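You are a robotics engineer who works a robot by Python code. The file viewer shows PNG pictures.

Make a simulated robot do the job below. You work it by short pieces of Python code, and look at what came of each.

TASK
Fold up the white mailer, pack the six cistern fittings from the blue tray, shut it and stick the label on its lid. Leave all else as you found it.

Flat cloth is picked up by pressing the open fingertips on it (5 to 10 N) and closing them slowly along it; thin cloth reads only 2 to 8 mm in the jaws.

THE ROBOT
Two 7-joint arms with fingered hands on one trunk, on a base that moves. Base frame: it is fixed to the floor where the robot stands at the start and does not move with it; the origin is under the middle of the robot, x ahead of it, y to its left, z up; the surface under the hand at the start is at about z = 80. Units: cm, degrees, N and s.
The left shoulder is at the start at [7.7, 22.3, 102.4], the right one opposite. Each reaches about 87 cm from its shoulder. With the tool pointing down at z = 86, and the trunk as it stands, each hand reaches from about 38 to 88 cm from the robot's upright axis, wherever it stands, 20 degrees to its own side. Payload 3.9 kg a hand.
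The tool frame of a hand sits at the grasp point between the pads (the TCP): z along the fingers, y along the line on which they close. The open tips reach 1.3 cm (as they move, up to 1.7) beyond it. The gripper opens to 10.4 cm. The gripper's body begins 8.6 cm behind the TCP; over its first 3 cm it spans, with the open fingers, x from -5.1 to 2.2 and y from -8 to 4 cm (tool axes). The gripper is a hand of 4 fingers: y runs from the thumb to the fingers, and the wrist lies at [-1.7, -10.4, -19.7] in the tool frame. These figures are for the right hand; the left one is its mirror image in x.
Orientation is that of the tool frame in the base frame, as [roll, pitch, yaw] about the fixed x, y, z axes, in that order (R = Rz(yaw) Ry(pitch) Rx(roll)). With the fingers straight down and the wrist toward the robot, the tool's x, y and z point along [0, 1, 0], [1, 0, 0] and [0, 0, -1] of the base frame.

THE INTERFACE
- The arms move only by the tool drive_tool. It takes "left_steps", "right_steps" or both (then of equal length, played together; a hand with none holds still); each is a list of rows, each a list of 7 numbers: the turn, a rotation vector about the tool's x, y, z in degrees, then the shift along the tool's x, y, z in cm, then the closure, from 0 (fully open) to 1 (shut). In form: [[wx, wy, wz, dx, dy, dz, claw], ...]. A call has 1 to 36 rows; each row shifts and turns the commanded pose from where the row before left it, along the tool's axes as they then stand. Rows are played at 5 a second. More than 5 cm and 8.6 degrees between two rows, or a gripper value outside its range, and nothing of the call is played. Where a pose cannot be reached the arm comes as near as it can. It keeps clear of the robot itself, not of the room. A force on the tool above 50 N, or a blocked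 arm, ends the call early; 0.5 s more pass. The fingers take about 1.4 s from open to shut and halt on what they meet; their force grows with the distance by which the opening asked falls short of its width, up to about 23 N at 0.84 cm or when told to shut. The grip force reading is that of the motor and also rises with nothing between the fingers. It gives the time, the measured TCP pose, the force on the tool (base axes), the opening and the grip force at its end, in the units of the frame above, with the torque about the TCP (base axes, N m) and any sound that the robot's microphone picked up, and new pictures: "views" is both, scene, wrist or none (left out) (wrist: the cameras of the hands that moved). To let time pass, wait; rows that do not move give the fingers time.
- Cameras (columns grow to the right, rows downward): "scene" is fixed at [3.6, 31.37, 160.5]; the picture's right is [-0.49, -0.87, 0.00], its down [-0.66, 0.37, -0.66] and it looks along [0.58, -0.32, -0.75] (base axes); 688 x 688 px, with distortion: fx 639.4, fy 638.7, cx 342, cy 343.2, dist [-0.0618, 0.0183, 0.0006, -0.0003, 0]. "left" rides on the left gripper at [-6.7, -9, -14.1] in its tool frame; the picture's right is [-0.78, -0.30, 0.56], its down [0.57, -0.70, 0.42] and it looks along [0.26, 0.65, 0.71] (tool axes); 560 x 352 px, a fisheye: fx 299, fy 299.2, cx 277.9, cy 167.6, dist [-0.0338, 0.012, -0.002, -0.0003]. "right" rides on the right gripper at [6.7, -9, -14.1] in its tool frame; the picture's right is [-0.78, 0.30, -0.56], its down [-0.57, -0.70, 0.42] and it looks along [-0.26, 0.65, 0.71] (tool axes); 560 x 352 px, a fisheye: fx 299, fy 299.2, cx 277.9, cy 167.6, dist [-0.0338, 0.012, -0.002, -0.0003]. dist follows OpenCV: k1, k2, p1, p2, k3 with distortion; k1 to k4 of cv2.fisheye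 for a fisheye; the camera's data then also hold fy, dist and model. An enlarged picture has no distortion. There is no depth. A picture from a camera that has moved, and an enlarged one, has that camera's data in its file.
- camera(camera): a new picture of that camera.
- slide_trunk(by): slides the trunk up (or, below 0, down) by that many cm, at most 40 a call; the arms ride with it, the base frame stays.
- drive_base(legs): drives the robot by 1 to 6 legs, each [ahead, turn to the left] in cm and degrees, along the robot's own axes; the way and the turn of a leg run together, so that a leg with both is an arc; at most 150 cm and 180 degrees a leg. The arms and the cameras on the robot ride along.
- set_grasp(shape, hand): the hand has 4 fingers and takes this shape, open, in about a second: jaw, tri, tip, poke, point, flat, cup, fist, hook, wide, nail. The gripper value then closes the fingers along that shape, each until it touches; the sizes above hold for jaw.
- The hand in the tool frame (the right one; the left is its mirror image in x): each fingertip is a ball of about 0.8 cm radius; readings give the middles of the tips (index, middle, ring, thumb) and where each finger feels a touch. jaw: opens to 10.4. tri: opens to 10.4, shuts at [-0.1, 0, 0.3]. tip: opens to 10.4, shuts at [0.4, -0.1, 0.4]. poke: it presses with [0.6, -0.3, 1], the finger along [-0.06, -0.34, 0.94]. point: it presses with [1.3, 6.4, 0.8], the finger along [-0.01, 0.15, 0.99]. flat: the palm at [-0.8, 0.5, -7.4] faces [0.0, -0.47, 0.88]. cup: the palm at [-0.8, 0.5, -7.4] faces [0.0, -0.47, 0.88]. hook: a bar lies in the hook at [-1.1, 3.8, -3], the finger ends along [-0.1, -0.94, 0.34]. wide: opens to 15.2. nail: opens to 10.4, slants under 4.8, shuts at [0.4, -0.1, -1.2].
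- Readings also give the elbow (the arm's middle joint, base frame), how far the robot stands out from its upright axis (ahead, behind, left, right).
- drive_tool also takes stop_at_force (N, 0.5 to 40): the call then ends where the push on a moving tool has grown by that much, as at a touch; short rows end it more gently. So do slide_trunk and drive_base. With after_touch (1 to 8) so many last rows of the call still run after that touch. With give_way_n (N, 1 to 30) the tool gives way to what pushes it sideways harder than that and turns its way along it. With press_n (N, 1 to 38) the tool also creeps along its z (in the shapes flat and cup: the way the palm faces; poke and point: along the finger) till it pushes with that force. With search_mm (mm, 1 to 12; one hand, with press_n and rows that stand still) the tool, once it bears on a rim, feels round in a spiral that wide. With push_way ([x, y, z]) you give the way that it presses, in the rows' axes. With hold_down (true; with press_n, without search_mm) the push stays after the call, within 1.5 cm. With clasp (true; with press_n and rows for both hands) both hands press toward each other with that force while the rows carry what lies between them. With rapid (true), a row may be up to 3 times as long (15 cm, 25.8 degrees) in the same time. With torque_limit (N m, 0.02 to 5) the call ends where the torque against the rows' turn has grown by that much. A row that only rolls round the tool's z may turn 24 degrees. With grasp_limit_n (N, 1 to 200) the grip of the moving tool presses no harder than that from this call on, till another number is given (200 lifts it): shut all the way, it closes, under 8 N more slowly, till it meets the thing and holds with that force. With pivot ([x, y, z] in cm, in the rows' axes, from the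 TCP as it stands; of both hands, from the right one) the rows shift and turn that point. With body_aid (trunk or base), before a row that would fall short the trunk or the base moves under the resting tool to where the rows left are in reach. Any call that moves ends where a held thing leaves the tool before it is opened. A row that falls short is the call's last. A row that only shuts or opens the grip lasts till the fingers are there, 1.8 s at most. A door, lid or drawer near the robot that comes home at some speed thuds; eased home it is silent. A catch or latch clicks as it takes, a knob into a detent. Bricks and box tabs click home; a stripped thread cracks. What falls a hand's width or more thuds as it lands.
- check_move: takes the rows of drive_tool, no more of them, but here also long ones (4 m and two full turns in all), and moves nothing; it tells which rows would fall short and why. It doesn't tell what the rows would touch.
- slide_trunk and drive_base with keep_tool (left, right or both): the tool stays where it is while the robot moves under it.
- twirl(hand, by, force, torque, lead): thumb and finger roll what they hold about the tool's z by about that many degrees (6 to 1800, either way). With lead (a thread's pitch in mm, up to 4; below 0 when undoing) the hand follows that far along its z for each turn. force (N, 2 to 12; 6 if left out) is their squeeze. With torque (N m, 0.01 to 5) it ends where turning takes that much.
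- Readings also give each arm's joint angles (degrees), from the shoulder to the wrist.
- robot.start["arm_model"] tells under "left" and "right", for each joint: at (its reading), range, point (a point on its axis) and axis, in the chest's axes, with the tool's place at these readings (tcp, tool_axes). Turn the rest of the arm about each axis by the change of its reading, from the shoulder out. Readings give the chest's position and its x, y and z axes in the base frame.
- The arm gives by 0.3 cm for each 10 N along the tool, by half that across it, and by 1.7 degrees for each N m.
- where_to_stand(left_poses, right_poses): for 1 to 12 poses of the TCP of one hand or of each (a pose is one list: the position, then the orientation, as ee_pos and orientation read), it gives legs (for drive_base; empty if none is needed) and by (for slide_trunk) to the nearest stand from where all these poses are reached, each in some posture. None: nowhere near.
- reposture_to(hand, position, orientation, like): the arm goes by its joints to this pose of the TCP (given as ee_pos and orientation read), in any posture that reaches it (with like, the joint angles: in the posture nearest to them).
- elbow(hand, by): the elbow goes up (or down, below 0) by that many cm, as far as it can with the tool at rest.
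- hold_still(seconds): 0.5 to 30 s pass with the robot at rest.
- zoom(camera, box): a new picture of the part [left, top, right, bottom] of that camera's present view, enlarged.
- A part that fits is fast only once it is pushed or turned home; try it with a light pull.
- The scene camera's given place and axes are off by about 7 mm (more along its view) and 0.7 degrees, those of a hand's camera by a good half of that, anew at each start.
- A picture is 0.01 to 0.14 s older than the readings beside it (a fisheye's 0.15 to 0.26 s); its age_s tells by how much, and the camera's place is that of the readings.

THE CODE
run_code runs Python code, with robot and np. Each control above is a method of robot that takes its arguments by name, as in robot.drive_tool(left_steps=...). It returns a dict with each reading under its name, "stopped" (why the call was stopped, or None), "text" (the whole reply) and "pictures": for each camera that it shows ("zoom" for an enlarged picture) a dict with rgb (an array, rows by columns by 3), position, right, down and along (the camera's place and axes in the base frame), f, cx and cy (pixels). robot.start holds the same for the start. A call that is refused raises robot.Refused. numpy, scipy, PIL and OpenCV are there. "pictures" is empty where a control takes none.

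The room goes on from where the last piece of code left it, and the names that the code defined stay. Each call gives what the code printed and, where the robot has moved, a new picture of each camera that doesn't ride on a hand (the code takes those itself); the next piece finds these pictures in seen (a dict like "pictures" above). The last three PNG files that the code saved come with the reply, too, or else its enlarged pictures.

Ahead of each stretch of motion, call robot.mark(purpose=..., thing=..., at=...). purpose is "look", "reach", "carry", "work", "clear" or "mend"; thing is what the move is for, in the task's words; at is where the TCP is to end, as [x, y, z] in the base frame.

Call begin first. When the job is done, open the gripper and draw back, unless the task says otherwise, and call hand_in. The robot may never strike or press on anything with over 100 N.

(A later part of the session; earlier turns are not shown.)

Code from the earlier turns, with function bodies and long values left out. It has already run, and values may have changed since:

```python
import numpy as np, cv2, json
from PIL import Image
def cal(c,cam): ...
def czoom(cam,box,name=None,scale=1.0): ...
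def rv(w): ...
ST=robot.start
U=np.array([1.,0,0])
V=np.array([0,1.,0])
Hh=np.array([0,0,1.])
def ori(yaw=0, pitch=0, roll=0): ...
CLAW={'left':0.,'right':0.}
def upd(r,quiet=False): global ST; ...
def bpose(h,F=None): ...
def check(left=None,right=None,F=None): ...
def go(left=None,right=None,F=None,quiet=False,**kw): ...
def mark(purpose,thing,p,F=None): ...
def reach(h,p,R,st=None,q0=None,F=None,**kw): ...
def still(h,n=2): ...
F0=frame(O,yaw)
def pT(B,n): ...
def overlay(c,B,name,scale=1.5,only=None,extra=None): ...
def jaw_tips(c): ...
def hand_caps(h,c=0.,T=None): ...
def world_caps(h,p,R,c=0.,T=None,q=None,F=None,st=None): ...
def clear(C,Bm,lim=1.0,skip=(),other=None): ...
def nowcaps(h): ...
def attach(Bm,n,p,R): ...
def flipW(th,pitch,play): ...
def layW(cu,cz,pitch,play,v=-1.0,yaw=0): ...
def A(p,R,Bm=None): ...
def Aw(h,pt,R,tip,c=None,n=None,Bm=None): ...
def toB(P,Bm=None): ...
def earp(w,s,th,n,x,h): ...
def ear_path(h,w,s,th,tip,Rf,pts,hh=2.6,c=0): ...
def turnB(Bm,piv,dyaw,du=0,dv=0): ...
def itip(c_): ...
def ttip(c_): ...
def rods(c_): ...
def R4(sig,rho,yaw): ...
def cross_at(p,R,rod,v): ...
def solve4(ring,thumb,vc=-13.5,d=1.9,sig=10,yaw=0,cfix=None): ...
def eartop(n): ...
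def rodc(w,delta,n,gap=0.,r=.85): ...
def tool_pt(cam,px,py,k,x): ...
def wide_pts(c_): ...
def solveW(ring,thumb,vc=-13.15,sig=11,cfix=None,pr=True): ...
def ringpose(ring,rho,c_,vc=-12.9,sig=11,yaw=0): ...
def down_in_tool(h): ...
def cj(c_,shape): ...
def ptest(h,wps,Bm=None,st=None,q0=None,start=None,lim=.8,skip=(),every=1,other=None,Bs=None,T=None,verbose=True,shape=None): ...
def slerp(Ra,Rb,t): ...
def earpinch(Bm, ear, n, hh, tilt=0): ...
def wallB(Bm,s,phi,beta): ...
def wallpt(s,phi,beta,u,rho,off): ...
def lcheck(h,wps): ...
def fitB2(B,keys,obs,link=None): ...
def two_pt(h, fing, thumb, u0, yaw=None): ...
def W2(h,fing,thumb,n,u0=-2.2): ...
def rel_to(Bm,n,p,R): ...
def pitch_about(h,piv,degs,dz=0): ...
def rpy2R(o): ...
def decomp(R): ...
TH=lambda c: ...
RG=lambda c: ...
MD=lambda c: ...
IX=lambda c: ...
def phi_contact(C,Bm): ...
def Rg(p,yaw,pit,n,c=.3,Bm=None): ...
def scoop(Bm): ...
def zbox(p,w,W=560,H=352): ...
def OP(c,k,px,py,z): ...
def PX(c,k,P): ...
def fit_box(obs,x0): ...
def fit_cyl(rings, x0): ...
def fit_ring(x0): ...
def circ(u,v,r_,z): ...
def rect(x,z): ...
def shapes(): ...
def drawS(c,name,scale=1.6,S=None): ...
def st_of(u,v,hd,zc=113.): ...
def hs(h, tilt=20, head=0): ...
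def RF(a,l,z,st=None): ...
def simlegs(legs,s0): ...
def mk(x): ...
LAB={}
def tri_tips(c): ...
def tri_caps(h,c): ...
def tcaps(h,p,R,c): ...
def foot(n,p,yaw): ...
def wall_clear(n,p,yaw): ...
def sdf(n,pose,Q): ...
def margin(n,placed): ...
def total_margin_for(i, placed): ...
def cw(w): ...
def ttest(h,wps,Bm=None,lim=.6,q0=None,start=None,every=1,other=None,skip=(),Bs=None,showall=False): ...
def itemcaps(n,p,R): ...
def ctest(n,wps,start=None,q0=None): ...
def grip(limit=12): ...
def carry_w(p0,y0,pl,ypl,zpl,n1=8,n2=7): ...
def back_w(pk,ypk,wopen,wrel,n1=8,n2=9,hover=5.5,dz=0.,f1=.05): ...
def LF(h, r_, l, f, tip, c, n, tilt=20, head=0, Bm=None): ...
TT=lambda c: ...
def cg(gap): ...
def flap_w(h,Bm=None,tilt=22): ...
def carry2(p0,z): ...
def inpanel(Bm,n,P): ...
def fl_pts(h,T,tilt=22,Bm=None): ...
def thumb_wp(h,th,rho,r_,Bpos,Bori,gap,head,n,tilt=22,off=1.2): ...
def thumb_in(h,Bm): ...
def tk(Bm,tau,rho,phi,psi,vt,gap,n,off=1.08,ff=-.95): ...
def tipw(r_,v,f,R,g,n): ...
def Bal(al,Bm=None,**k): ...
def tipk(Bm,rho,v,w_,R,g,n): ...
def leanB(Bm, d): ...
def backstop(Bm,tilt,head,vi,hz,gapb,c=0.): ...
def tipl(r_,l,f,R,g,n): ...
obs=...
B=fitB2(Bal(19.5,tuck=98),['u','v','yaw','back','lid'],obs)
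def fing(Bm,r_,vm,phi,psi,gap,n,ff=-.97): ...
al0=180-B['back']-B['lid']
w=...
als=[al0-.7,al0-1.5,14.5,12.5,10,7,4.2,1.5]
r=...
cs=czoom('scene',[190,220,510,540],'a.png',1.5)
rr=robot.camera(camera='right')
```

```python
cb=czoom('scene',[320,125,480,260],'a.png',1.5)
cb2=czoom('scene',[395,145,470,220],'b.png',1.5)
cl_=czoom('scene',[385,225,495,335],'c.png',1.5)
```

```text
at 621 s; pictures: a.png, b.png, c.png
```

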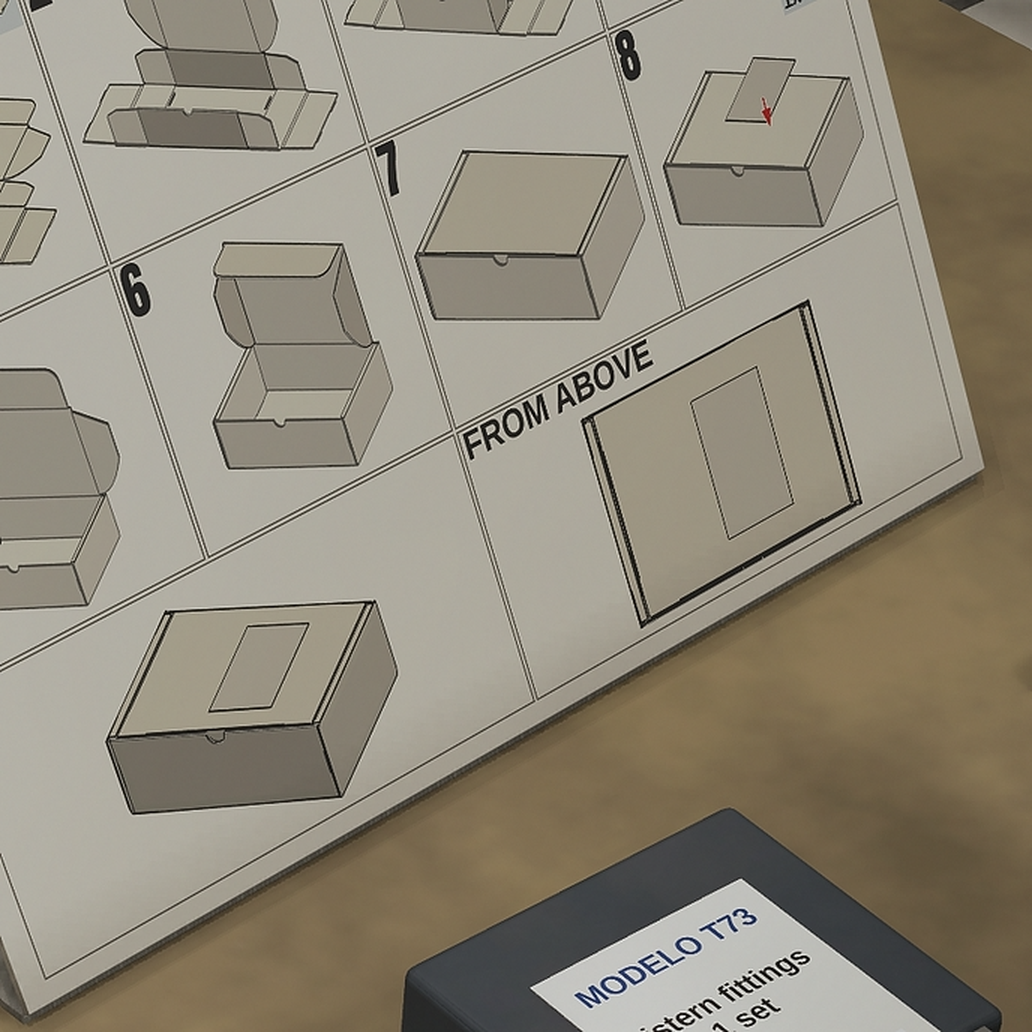

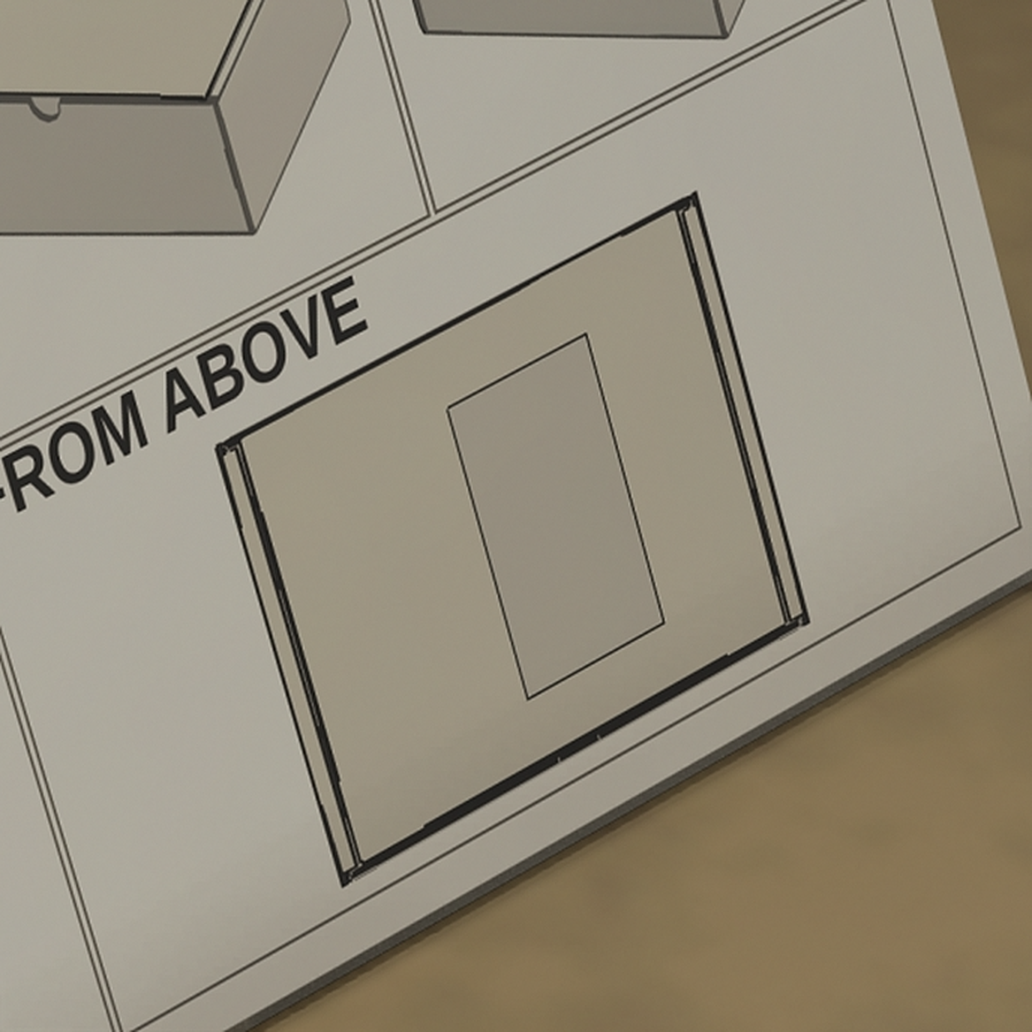

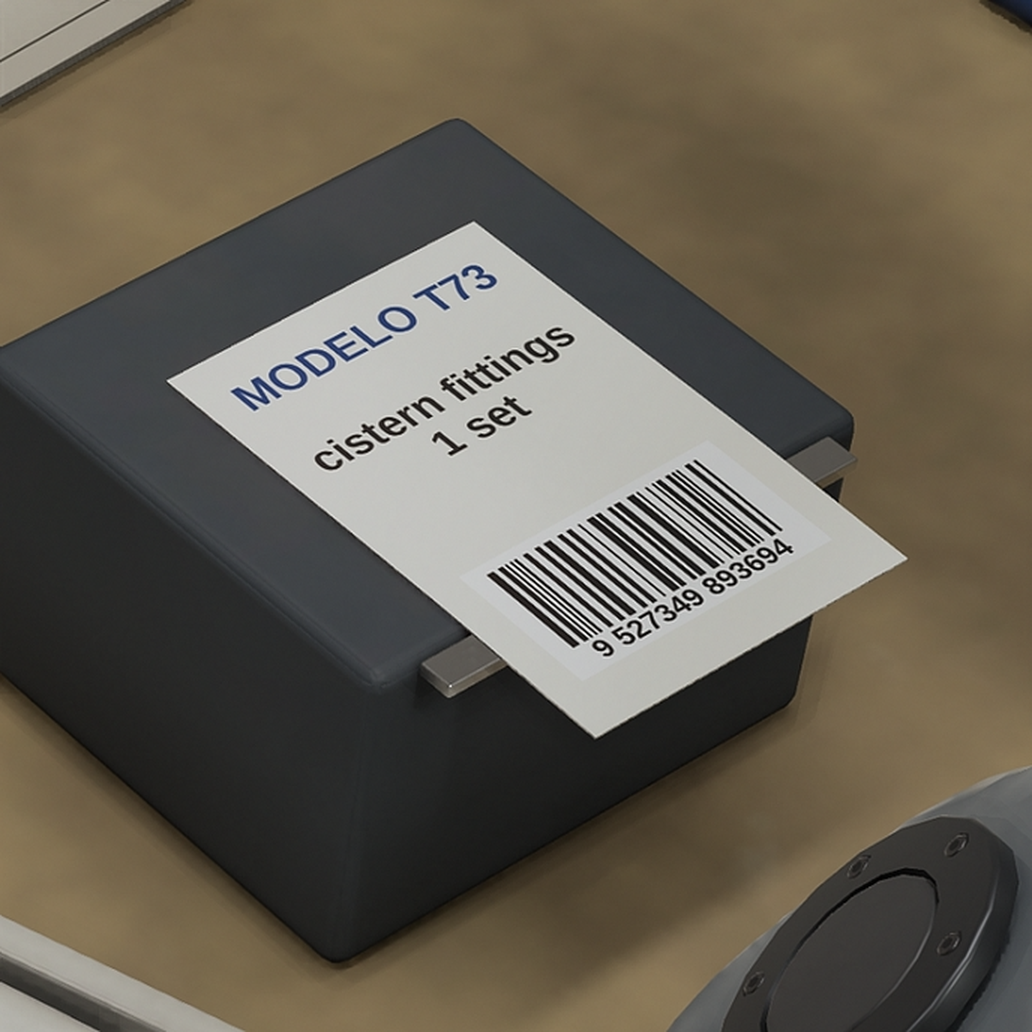

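```python
import cv2
Hm=cv2.getPerspectiveTransform(np.float32([[218,446],[696,193],[808,623],[344,885]]),np.float32([[8.57,12.85],[8.57,-12.85],[-8.57,-12.85],[-8.57,12.85]]))
Lb=cv2.perspectiveTransform(np.float32([[[447,410],[587,334],[664,622],[528,699]]]),Hm)[0]; print(np.round(Lb,2),Lb.mean(0))
obs=[(cs,1.5,'lid',32.7,11.72,586,845),(cs,1.5,'front',-16.28,12.5,605,873),(cs,1.5,'sideL',-8.55,12.8,581,961),(cs,1.5,'back',16.2,12.5,244,657),(cs,1.5,'back',16.2,-12.5,557,306)]
B=fitB2(Bal(0,tuck=88),['u','v','yaw','back','lid'],obs); print(180-B['back']-B['lid'])
print(LAB)
for px in [(595,738),(907,559),(167,380),(474,222)]: print(np.round(OP(cl_,1.5,*px,87.47),2))
for n,a,b,r_ in hand_caps('right',1.): print(n,np.round(a,1),np.round(b,1),r_)
```

```text
[[ 5.69  1.85]
 [ 5.73 -5.77]
 [-5.69 -5.77]
 [-5.72  1.78]] [ 0.00358677 -1.9748405 ]
{'u': 2.52, 'v': -2.46, 'yaw': 16.65, 'back': 86.34, 'lid': 95.25} res [1.6 1.9 1.1 1.6 1.2]
-1.583128183694896
{'FL': array([  8.22170384, -24.65360625,  87.42735316]), 'FR': array([  7.85140799, -32.23987146,  87.46050773]), 'BL': array([ 19.6079732 , -25.21988523,  87.53093787]), 'barL': array([ 10.72464124, -23.57721341,  87.40221888]), 'barR': array([ 10.18206684, -33.54966576,  87.41388887])}
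[  8.18 -24.6   87.47]
[  7.8  -32.21  87.47]
[ 19.65 -25.29  87.47]
[ 19.23 -32.87  87.47]
idx1 [ 1.2  2.3 -8.6] [ 1.   3.2 -4.2] 1.1
idx2 [ 1.   3.2 -4.2] [ 0.8  1.9 -1.7] 1.0
idxT [ 0.8  2.  -1.9] [0.7 0.8 0.4] 0.82
mid1 [-1.2  2.5 -8.5] [-1.1  3.3 -4.1] 1.1
mid2 [-1.1  3.3 -4.1] [-1.1  1.9 -1.6] 1.0
midT [-1.1  2.1 -1.9] [-1.1  0.8  0.4] 0.82
ring1 [-3.5  2.2 -8.8] [-3.3  3.4 -4.5] 1.1
ring2 [-3.3  3.4 -4.5] [-3.1  2.  -2. ] 1.0
ringT [-3.1  2.1 -2.3] [-3.   0.8  0. ] 0.82
th1 [  0.   -2.7 -10. ] [ 0.  -2.9 -5.1] 1.45
th2 [ 0.  -2.9 -5.1] [ 0.  -1.7 -1.9] 1.05
thT [ 0.  -1.9 -2.4] [ 0.  -0.8  0.3] 0.85
palm [ 1.   1.6 -9. ] [  0.   -4.2 -12.2] 1.5
palm [-1.3  1.6 -9. ] [ -1.4  -4.2 -12.2] 1.5
palm [-3.6  1.6 -9. ] [ -2.8  -4.2 -12.2] 1.5
flange [ -1.7  -6.9 -15. ] [ -1.7 -10.4 -19.7] 3.5
cam [  6.9  -9.5 -14.7] [  7.1 -10.  -15.2] 1.9
brk [  1.  -7. -15.] [  6.9  -9.5 -14.9] 0.9
at 621 s; pictures: none, as the robot has not moved
```

```python
B={**B,'dustL':101,'dustR':89}
LF0=np.array([8.0,-28.42,87.46]); lyaw=np.degrees(np.arctan2(-25.26-32.85+24.62+32.22,19.63+19.22-8.2-7.82)); print(lyaw)
la=rv(Hh*np.radians(lyaw))@U; lb=rv(Hh*np.radians(lyaw))@V
q0=np.array(ST['right_joint angles'],float)
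for beta in [22,28,35]:
    Rg=ori(lyaw,90-beta); pg=LF0+la*1.55+lb*.7+Hh*.25-Rg[:,2]*.35
    p,R=bpose('right')
    w=[(p+Hh*3,R,.3,2),(np.array([-2,-12,95.]),slerp(R,Rg,.35),.5,4),(np.array([1.5,-23.5,91.]),slerp(R,Rg,.8),.7,4),(pg-la*4.5+Hh*.3,Rg,.72,3),(pg,Rg,.72,3)]
    print('beta',beta); q,P=ttest('right',w,lim=2.5,skip=('base',))
    check(right=w)
```

```text
-3.1840000172038283
beta 22
0 [-3.1 -1.1 90.8] [ 87  39 -89 121  46 -81 108]  | thT/front:1.8 midT/lid:1.9 idxT/lid:2.0 ringT/lid:2.1
10 [  2.5 -25.3  89.9] [-10  37 -42 121 -80 -63  96]  | wrist/table:2.4 fore/table:2.4
11 [  3.6 -26.8  88.7] [-10  38 -40 115 -87 -64 106]  | wrist/table:-0.7 fore/table:-0.7
12 [  4.8 -27.5  88.1] [ -9  38 -39 111 -89 -64 110]  | wrist/table:-2.5 fore/table:-2.5 idxT/label:2.2 midT/label:2.2
13 [  6.4 -27.7  88. ] [ -7  38 -38 109 -89 -62 110]  | wrist/table:-3.5 fore/table:-3.5 thT/label:1.4 midT/label:1.5 idxT/label:1.5 ringT/label:1.7 flange/table:2.3 cam/table:2.5
14 [  8.2 -27.7  87.9] [ -5  37 -37 107 -88 -61 111]  | wrist/table:-3.6 fore/table:-3.6 thT/label:0.6 midT/label:1.4 idxT/label:1.4 ringT/label:1.6 th2/label:1.7 flange/table:2.1 idxT/disp:2.3 midT/disp:2.3 cam/table:2.4
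15 [  9.3 -27.8  87.8] [ -4  36 -36 105 -87 -60 111]  | wrist/table:-3.6 fore/table:-3.6 thT/label:0.5 th2/label:0.8 midT/label:1.4 idxT/label:1.4 ringT/label:1.5 thT/disp:1.7 idxT/disp:1.8 midT/disp:1.8 flange/table:2.0 ringT/disp:2.1 cam/table:2.3
rows 16 end q [ -4  36 -36 105 -87 -60 111] max dq 29
right 16 rows; max step 3.64 max turn 8.56
every row is in reach
right fingertips at the last pose, as now bent (base frame): [[63.4, -21.1, 92.0], [63.7, -23.4, 92.1], [63.6, -25.7, 92.2], [59.4, -22.9, 82.2]]
beta 28
0 [-3.1 -1.1 90.8] [ 87  39 -89 121  46 -81 108]  | thT/front:1.8 midT/lid:1.9 idxT/lid:2.0 ringT/lid:2.1
11 [  3.6 -26.8  88.8] [-11  36 -39 119 -80 -61  98]  | wrist/table:1.0 fore/table:1.0
12 [  4.8 -27.5  88.2] [-11  36 -37 115 -83 -60 102]  | wrist/table:-0.8 fore/table:-0.8 idxT/label:2.0 midT/label:2.0 ringT/label:2.4
13 [  6.4 -27.7  88. ] [ -9  35 -36 113 -82 -58 103]  | wrist/table:-1.5 fore/table:-1.5 midT/label:1.4 idxT/label:1.4 thT/label:1.5 ringT/label:1.6
14 [  8.2 -27.7  87.9] [ -7  34 -34 111 -81 -56 103]  | wrist/table:-1.6 fore/table:-1.6 thT/label:0.5 midT/label:1.3 idxT/label:1.3 ringT/label:1.5 th2/label:1.7 idxT/disp:2.1 midT/disp:2.1
15 [  9.3 -27.8  87.9] [ -6  34 -33 109 -81 -55 103]  | wrist/table:-1.7 fore/table:-1.7 thT/label:0.3 th2/label:0.7 midT/label:1.3 idxT/label:1.3 ringT/label:1.4 midT/disp:1.6 idxT/disp:1.6 thT/disp:1.9 ringT/disp:1.9
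rows 16 end q [ -6  34 -33 109 -81 -55 103] max dq 26
right 16 rows; max step 3.64 max turn 7.85
every row is in reach
right fingertips at the last pose, as now bent (base frame): [[63.9, -21.0, 91.7], [64.2, -23.3, 91.8], [64.1, -25.6, 92.0], [58.9, -22.9, 82.5]]
beta 35
0 [-3.1 -1.1 90.8] [ 87  39 -89 121  46 -81 108]  | thT/front:1.8 midT/lid:1.9 idxT/lid:2.0 ringT/lid:2.1
12 [  4.8 -27.5  88.2] [-13  31 -34 119 -75 -56  91]  | wrist/table:1.6 fore/table:1.6 idxT/label:1.7 midT/label:1.7 ringT/label:2.2
13 [  6.4 -27.7  88.1] [-11  30 -33 117 -74 -54  91]  | wrist/table:1.0 fore/table:1.0 midT/label:1.3 idxT/label:1.3 ringT/label:1.5 thT/label:1.6
14 [  8.2 -27.8  88. ] [ -9  30 -31 115 -72 -53  91]  | thT/label:0.4 fore/table:0.9 wrist/table:0.9 midT/label:1.2 idxT/label:1.2 ringT/label:1.4 th2/label:1.8 idxT/disp:1.9 midT/disp:1.9 ringT/disp:2.3
15 [  9.3 -27.8  87.9] [ -8  29 -31 113 -72 -52  91]  | thT/label:0.1 th2/label:0.7 fore/table:0.8 wrist/table:0.8 midT/label:1.1 idxT/label:1.1 ringT/label:1.3 midT/disp:1.4 idxT/disp:1.5 ringT/disp:1.8 thT/disp:2.1
rows 16 end q [ -8  29 -31 113 -72 -52  91] max dq 26
right 16 rows; max step 3.64 max turn 7.03
every row is in reach
right fingertips at the last pose, as now bent (base frame): [[64.4, -21.0, 91.4], [64.8, -23.3, 91.5], [64.7, -25.6, 91.7], [58.3, -23.0, 82.8]]
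at 626 s; pictures: scene
```

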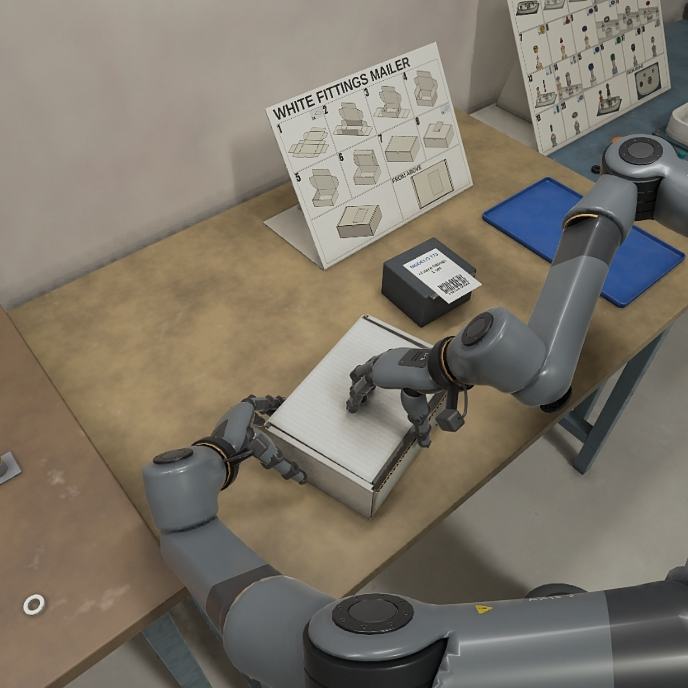

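```python
Z180=rv(np.array([0,0,1.])*np.pi)
def sup(yaw,beta): return ori(yaw,90-beta)@Z180
rng=np.random.default_rng(0); lim=np.array(robot.start['arm_model']['right']['range'])
Rb,tb=pT(B,'base')
for name,pp,RR in [('grasp',LF0+la*1.2-lb*.7,sup(lyaw,8)),('lay',tb+Rb@np.array([-4.2,-2.7,12.]),sup(B['yaw'],25))]:
    sols=[]
    for k in range(40):
        q=lim[:,0]+rng.random(7)*(lim[:,1]-lim[:,0]); q[:4]=q0[:4]+rng.normal(0,30,4)
        for _ in range(3): q,ep,er=reach('right',pp,RR,None,np.clip(q,lim[:,0]+1,lim[:,1]-1),F0,qref=q,wq=0.002)
        if ep<.1 and er<.5 and not any(np.abs(q-s_).max()<20 for s_ in sols): sols.append(q)
    print(name)
    for s_ in sols: print('  ',np.round(s_).astype(int),clear(world_caps('right',pp,RR,1,None,s_),B,2,skip=('label',)))
```

```text
grasp
   [ -5  -9   0 130 163  80   7] midT/disp:0.9 idxT/disp:1.0 thT/disp:1.0 ringT/disp:1.2
   [  84   71  -97  123 -142   70  104] midT/disp:0.9 idxT/disp:1.0 thT/disp:1.0 ringT/disp:1.2
   [ 53  72 -84 133  16 -79 -72] midT/disp:0.9 idxT/disp:1.0 thT/disp:1.0 ringT/disp:1.2
   [ 30  63 -60 131  10 -84 -87] midT/disp:0.9 idxT/disp:1.0 thT/disp:1.0 ringT/disp:1.2
lay
   [ 98  43 -98 128  61 -72 -70] mid1/front:1.7 mid2/front:1.8 idx1/front:1.9 ring1/front:2.0 idx2/front:2.0
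   [ 102   41  -93  108 -107   69   91] mid1/front:1.7 mid2/front:1.8 idx1/front:1.9 ring1/front:2.0 idx2/front:2.0
   [ 14 -17 -23 120 157 111  12] mid1/front:1.7 mid2/front:1.8 idx1/front:1.9 ring1/front:2.0 idx2/front:2.0
at 626 s; pictures: none, as the robot has not moved
```

```python
p,R=bpose('right')
Rg=sup(lyaw,5); pg=LF0+la*1.3-lb*.6+Hh*.05-Rg[:,2]*.35
a_=np.array([0,.6,.8]); Cc=Rg@(R@rv(-np.pi*a_)).T
from scipy.spatial.transform import Rotation as Rot
from scipy.interpolate import CubicSpline
print(np.degrees(np.linalg.norm(Rot.from_matrix(Cc).as_rotvec())))
def Rs(s): return slerp(np.eye(3),Cc,s)@R@rv(-np.pi*a_*s)
ppre=pg-la*3.6
N=26; c0=CLAW['right']; cop=cw(2.6)
cs_=CubicSpline([0,2,6,12,18,23,26],[p,p+Hh*2.6,[-3.5,-6,95.5],[-2.5,-17,96],[0,-25.5,93],[3.6,-28.4,88.8],ppre],bc_type='natural')
w=[]
for i in range(1,N+1):
    s=np.clip((i-1.5)/(N-2.5),0,1); w.append((cs_(i),Rs(s),c0+(cop-c0)*min(1,max(0,(i-2)/12)),1))
q,P=ttest('right',w,lim=2.5,skip=('base',),showall=True,every=2,other=nowcaps('left'))
check(right=w+[(pg,Rg,cop,3)])
```

```text
21.060576559596733
0 [-3.  -1.  90.5] [ 86  39 -89 121  46 -81 108]  | midT/lid:1.5 thT/front:1.6 idxT/lid:1.7 ringT/lid:1.8
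2 [-3.2 -1.8 92.9] [ 96  40 -93 122  53 -78 101]  | 
4 [-3.4 -4.3 94.8] [102  44 -95 126  57 -78  88]  | 
6 [-3.5 -7.8 96. ] [105  48 -96 131  57 -78  75]  | 
8 [ -3.2 -11.5  96.4] [104  53 -96 136  55 -80  60]  | 
10 [ -2.8 -15.2  96.2] [ 99  58 -96 141  51 -83  45]  | 
12 [ -2.2 -18.7  95.7] [ 70  57 -75 143  38 -98  18]  | 
14 [ -1.5 -21.8  94.9] [  43   49  -59  143   20 -108  -13]  | 
16 [ -0.6 -24.4  93.7] [   3   -1  -38  134  -32 -102  -85]  | 
18 [  0.7 -26.4  92.1] [  -3   -1  -36  134  -33  -95 -102]  | 
20 [  2.2 -27.7  90.3] [  -6    4  -34  133  -31  -90 -113]  | 
22 [  3.6 -28.4  88.8] [  -6   10  -33  131  -29  -87 -122]  | 
23 [  4.2 -28.6  88.3] [  -6   14  -34  130  -27  -86 -126]  | midT/label:2.3 ringT/label:2.4
24 [  4.8 -28.8  87.9] [  -5   19  -34  130  -25  -86 -128]  | midT/label:2.1 idxT/label:2.2 ringT/label:2.3
25 [  5.3 -28.9  87.5] [  -4   21  -34  129  -24  -85 -127]  | midT/label:1.8 thT/label:1.9 idxT/label:1.9 ringT/label:2.0
rows 26 end q [  -4   21  -34  129  -24  -85 -127] max dq 37
right 29 rows; max step 1.89 max turn 7.23
every row is in reach
right fingertips at the last pose, as now bent (base frame): [[61.1, -25.2, 81.8], [60.8, -22.9, 81.7], [60.1, -20.7, 81.8], [61.9, -23.9, 92.4]]
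at 628 s; pictures: scene
```

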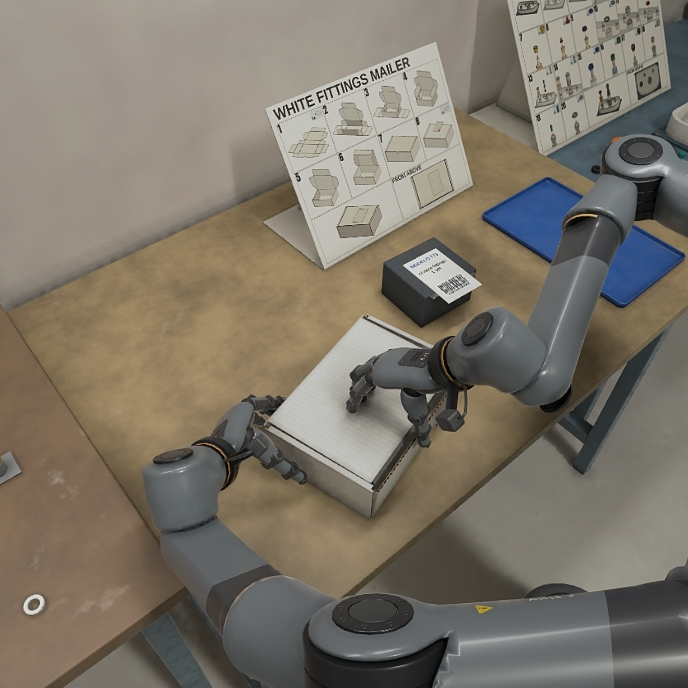

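```python
cs_=CubicSpline([0,2,6,12,18,23,26],[p,p+Hh*2.6+U*.2,[-1,-5,94.5],[2.2,-15.5,94.5],[3.8,-24.5,92.6],[4.6,-28.3,88.9],ppre],bc_type='natural')
w=[]
for i in range(1,N+1):
    s=np.clip((i-1.5)/(N-2.5),0,1); w.append((cs_(i),Rs(s),c0+(cop-c0)*min(1,max(0,(i-2)/12)),1))
q,P=ttest('right',w,lim=2.5,skip=('base',),showall=True,every=2,other=nowcaps('left'))
check(right=w+[(pg,Rg,cop,3)])
```

```text
0 [-3.  -1.  90.5] [ 86  39 -89 121  46 -81 108]  | midT/lid:1.6 thT/front:1.7 idxT/lid:1.7 ringT/lid:1.9
2 [-2.6 -1.6 92.8] [ 96  40 -93 121  53 -78 100]  | 
4 [-1.6 -3.6 94.1] [100  42 -95 122  55 -76  86]  | 
6 [-0.4 -6.6 94.7] [101  46 -96 125  55 -76  71]  | 
8 [  0.7 -10.   94.9] [ 99  50 -96 128  53 -77  56]  | 
10 [  1.8 -13.7  94.7] [ 96  55 -96 131  49 -79  40]  | 
12 [  2.6 -17.2  94.3] [ 90  59 -94 135  44 -81  24]  | 
14 [  3.2 -20.5  93.9] [ 82  64 -91 138  38 -84   7]  | 
16 [  3.6 -23.3  93.1] [ 69  66 -84 140  30 -88 -12]  | 
18 [  4.  -25.6  91.9] [ 46  63 -68 140  19 -93 -36]  | 
20 [  4.3 -27.3  90.3] [ 23  51 -52 137   3 -95 -67]  | midT/label:2.1 ringT/label:2.2
21 [  4.4 -27.9  89.6] [ 11  40 -44 134  -8 -95 -87]  | ringT/label:1.8 midT/label:1.8 idxT/label:2.4
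22 [  4.6 -28.3  88.9] [   0   23  -36  131  -20  -90 -111]  | ringT/label:1.7 midT/label:1.7 idxT/label:2.2
23 [  4.8 -28.6  88.4] [  -3   19  -34  130  -24  -87 -122]  | midT/label:1.7 ringT/label:1.8 idxT/label:2.1
24 [  5.1 -28.8  87.9] [  -3   21  -35  130  -24  -86 -127]  | midT/label:1.8 idxT/label:1.9 ringT/label:2.0 thT/label:2.3
25 [  5.3 -28.9  87.5] [  -3   22  -35  129  -23  -86 -126]  | midT/label:1.8 thT/label:1.9 idxT/label:1.9 ringT/label:2.0
rows 26 end q [  -3   22  -35  129  -23  -86 -126] max dq 24
right 29 rows; max step 1.91 max turn 7.23
every row is in reach
right fingertips at the last pose, as now bent (base frame): [[61.1, -25.2, 81.8], [60.8, -22.9, 81.7], [60.1, -20.7, 81.8], [61.9, -23.8, 92.4]]
at 631 s; pictures: scene
```

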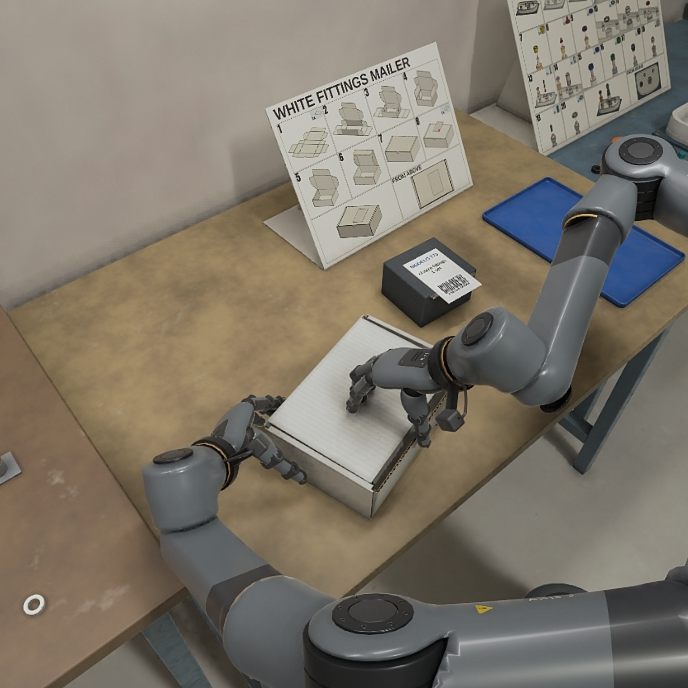

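```python
ppre=pg-la*4.4+Hh*.7
cs_=CubicSpline([0,2,6,12,18,23,26],[p,p+Hh*2.8+U*.2,[-1,-5,95],[2.2,-15.5,95],[3.3,-24.5,93.2],[3.8,-28.2,89.6],ppre],bc_type='natural')
w=[]
for i in range(1,N+1):
    s=np.clip((i-1.5)/(N-2.5),0,1); w.append((cs_(i),Rs(s),c0+(cop-c0)*min(1,max(0,(i-2)/12)),1))
mark('reach','label',pg)
r=go(right=w)
cs=czoom('scene',[230,200,550,520],'a.png',1.5)
rr=robot.camera(camera='right'); cr=cal(rr['pictures']['right'],'right')
LC=np.array([[8.2,-24.62,87.46],[7.82,-32.22,87.46],[19.22,-32.85,87.46],[19.63,-25.26,87.46]])
overlay(cr,B,'c.png',2,only=['front'],extra=np.vstack([LC,LAB['barL'],LAB['barR']]))
print(np.round(bpose('right')[1]-Rg,2),ST['chest position'],ST['right_elbow'])
```

```text
t 636.4 stopped: None
  left jaw tcp [ 5.53  9.93 84.44] F [-0.1 -0.2  0.2] w 9.42 gf 0.0 q [  79   62 -116   72    8   47  122]
  right jaw tcp [  4.66 -28.78  87.75] F [ 0.2  0.2 -0.4] w 2.42 gf 0.0 q [  89   70 -125  141   15  -78  -49]
  * right joints allow a turn about the tool's z of [260.0, -100.0]
[[ 0.   -0.01 -0.  ]
 [-0.   -0.01  0.  ]
 [ 0.01  0.   -0.01]] [2.09, -26.19, 112.74] [45.58, -53.79, 118.84]
at 637 s; pictures: scene, a.png, c.png
```

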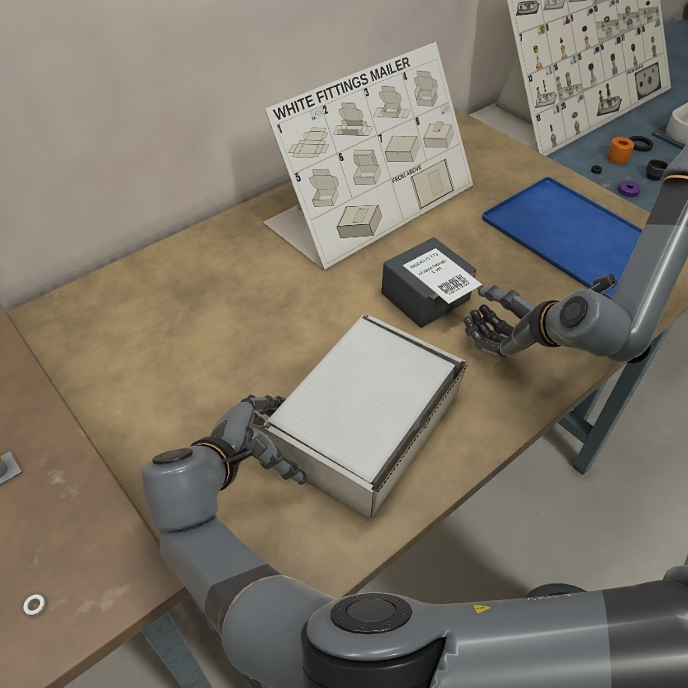

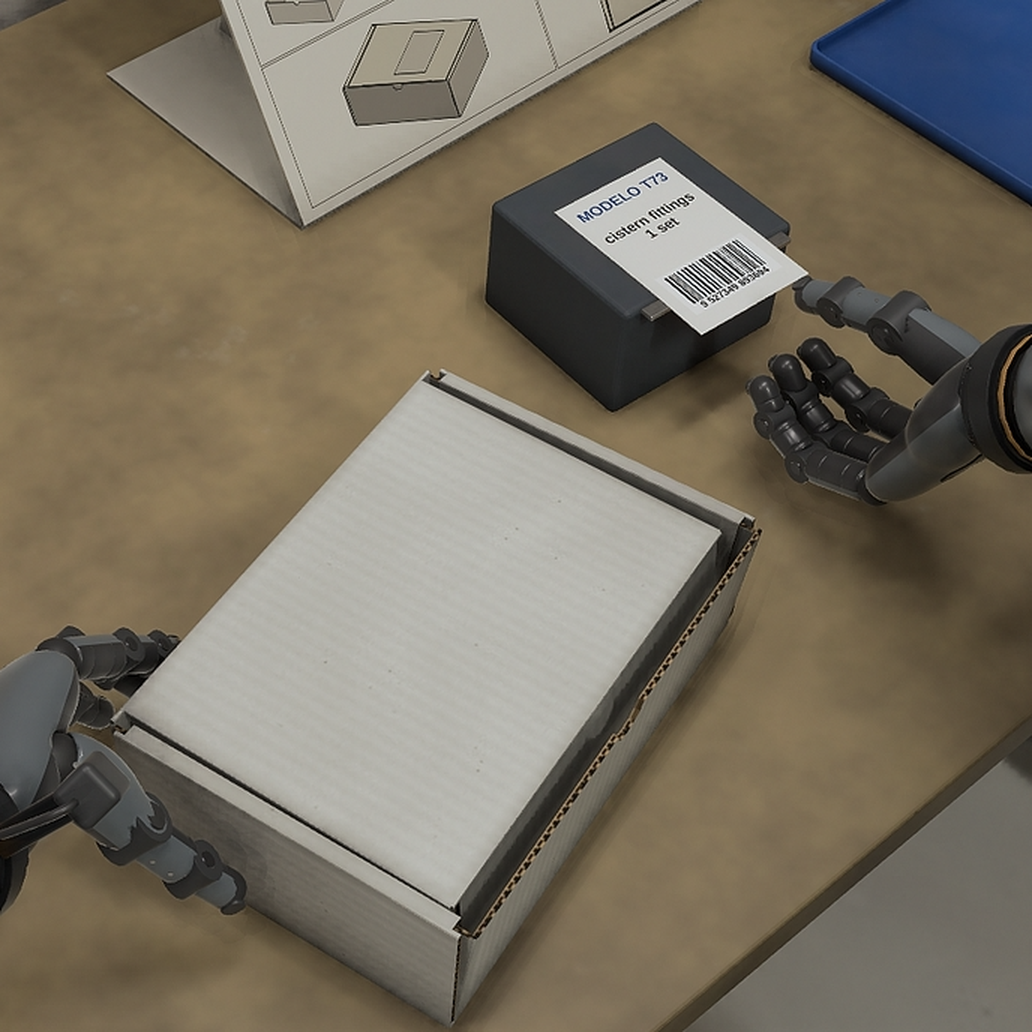

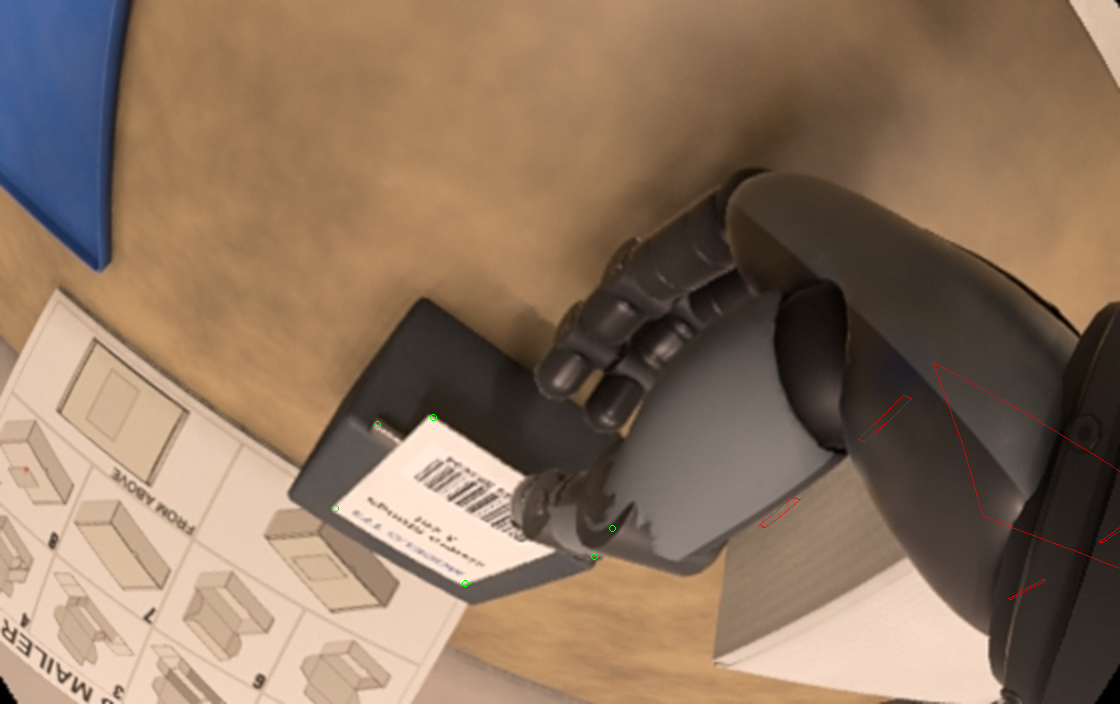

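```python
r=go(right=[(pg,Rg,cop,4)])
r=robot.drive_tool(right_steps=[[0,0,0,0,0,0,1.],[0,0,0,0,0,0,1.],[0,0,0,0,0,0,1.]]); CLAW['right']=1.; upd(r)
print(ST['right_fingertips'])
cs=czoom('scene',[390,220,540,370],'a.png',1.5)
rr=robot.camera(camera='right'); cr=cal(rr['pictures']['right'],'right')
overlay(cr,B,'c.png',2,only=[],extra=np.vstack([LC,LAB['barL'],LAB['barR']]))
```

```text
t 640.7 stopped: None
  left jaw tcp [ 5.52  9.95 84.44] F [0.3 1.8 0.1] w 9.42 gf 0.1 q [  79   62 -116   72    8   47  122]
  right jaw tcp [  8.78 -28.96  87.56] F [ 0.1 -0.  -0.4] w 2.42 gf 0.1 q [  89   70 -123  134   16  -72  -51]
  * right joints allow a turn about the tool's z of [260.0, -100.0]
t 642.5 stopped: None
  left jaw tcp [ 5.55  9.94 84.43] F [-0.5 -0.3 -0.2] w 9.42 gf 0.0 q [  79   62 -116   72    8   47  122]
  right jaw tcp [  8.87 -29.11  87.56] F [ 1.7 -0.9  0.1] w 0.0 gf 22.9 q [  89   70 -123  134   16  -72  -51]
  * left_mean force [-0.15, -0.18, 0.05]
  * right_mean force [0.33, 0.04, -0.02]
  * right_touch [[0.69, 0.11, 0.14], [-1.11, 0.13, 0.23], None, [0.03, 0.0, 0.22]]
  * right joints allow a turn about the tool's z of [260.0, -100.0]
[[0.65, 0.51, 0.3], [-1.1, 0.59, 0.36], [-2.97, 0.22, 0.06], [-0.02, -0.56, 0.26]]
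at 644 s; pictures: scene, a.png, c.png
```

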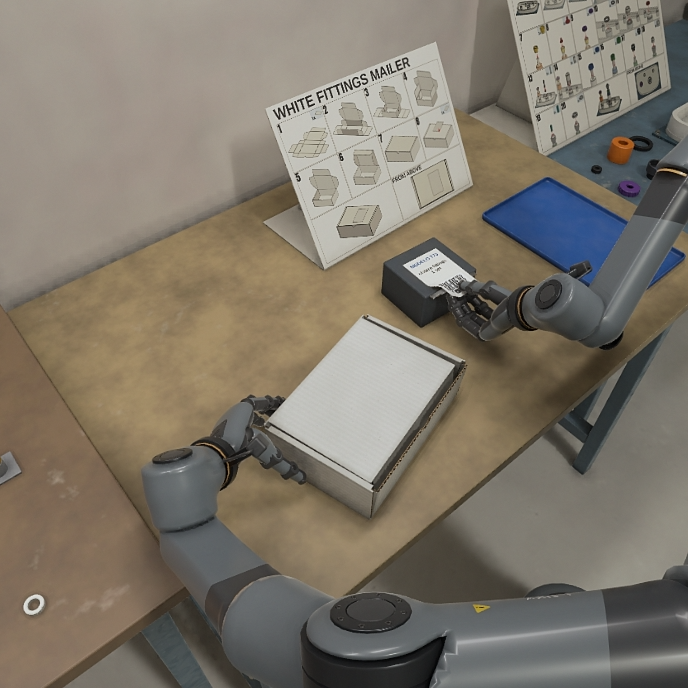

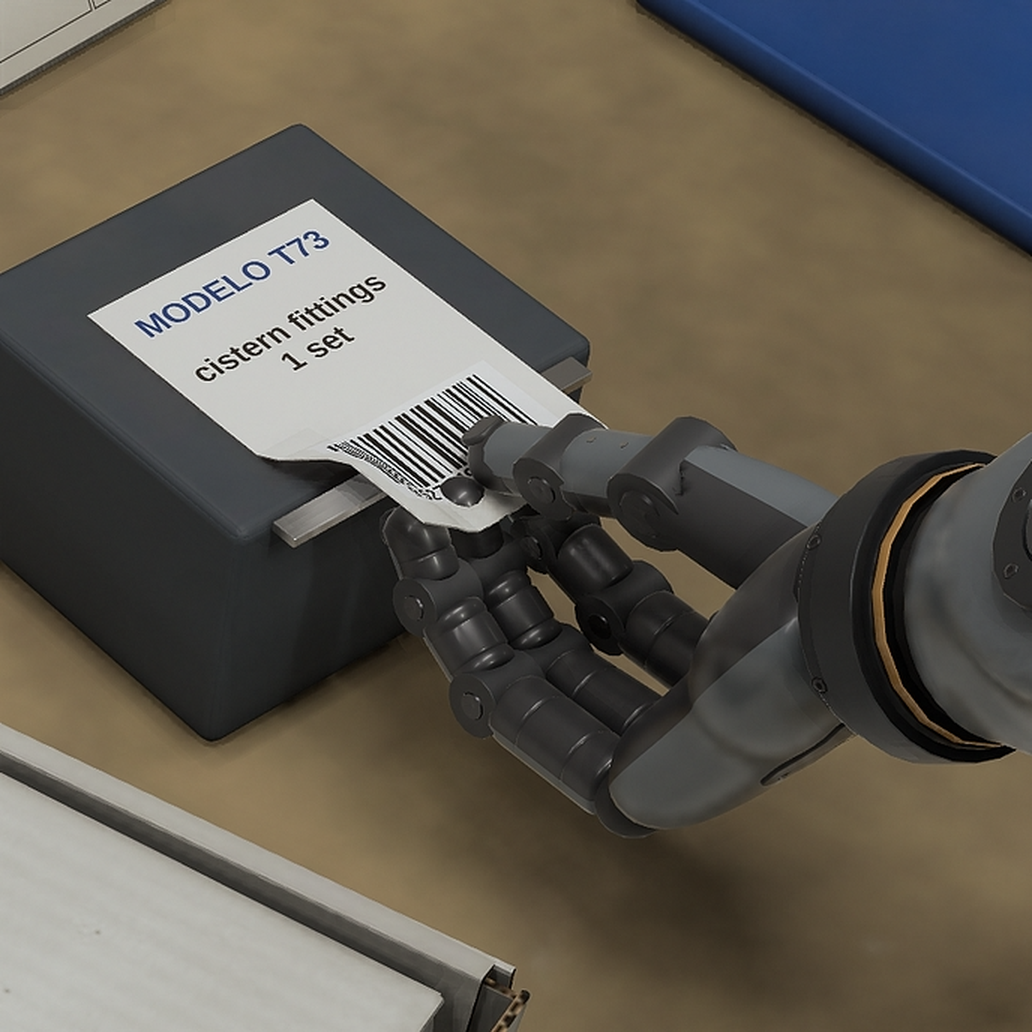

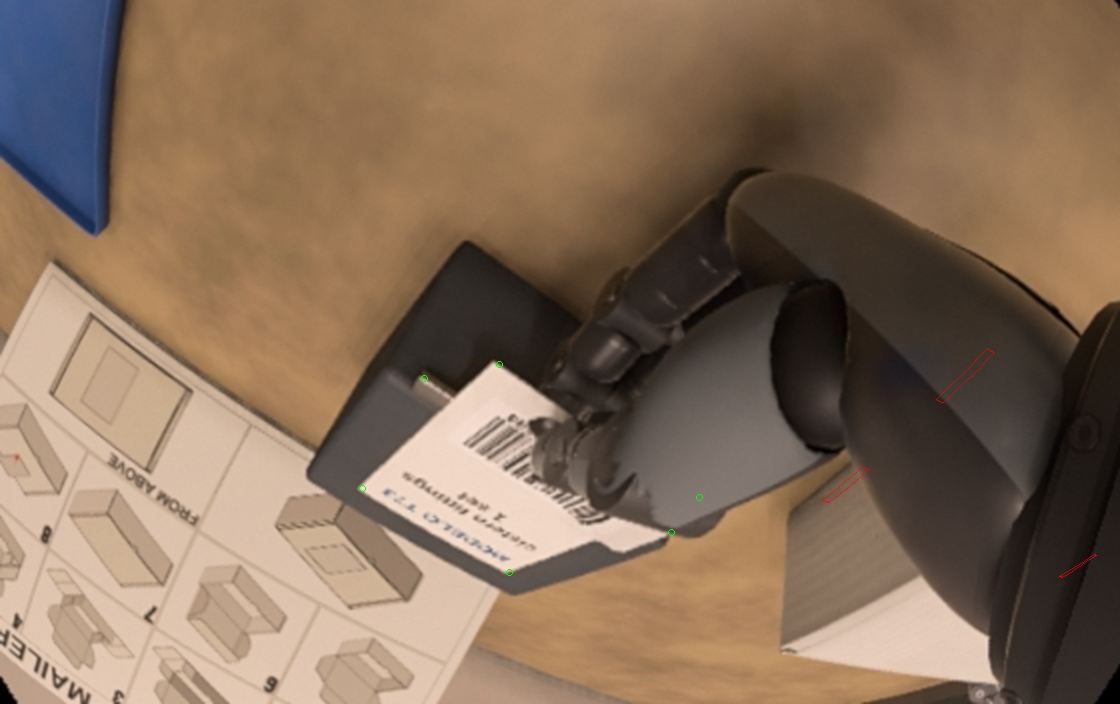

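```python
cs=czoom('scene',[420,255,490,325],'a.png',1.5)
cq=czoom('right',[200,150,360,290],'b.png',2)
cz=czoom('left',[0,0,560,352],'c.png',2)
```

```text
at 647 s; pictures: a.png, b.png, c.png
```

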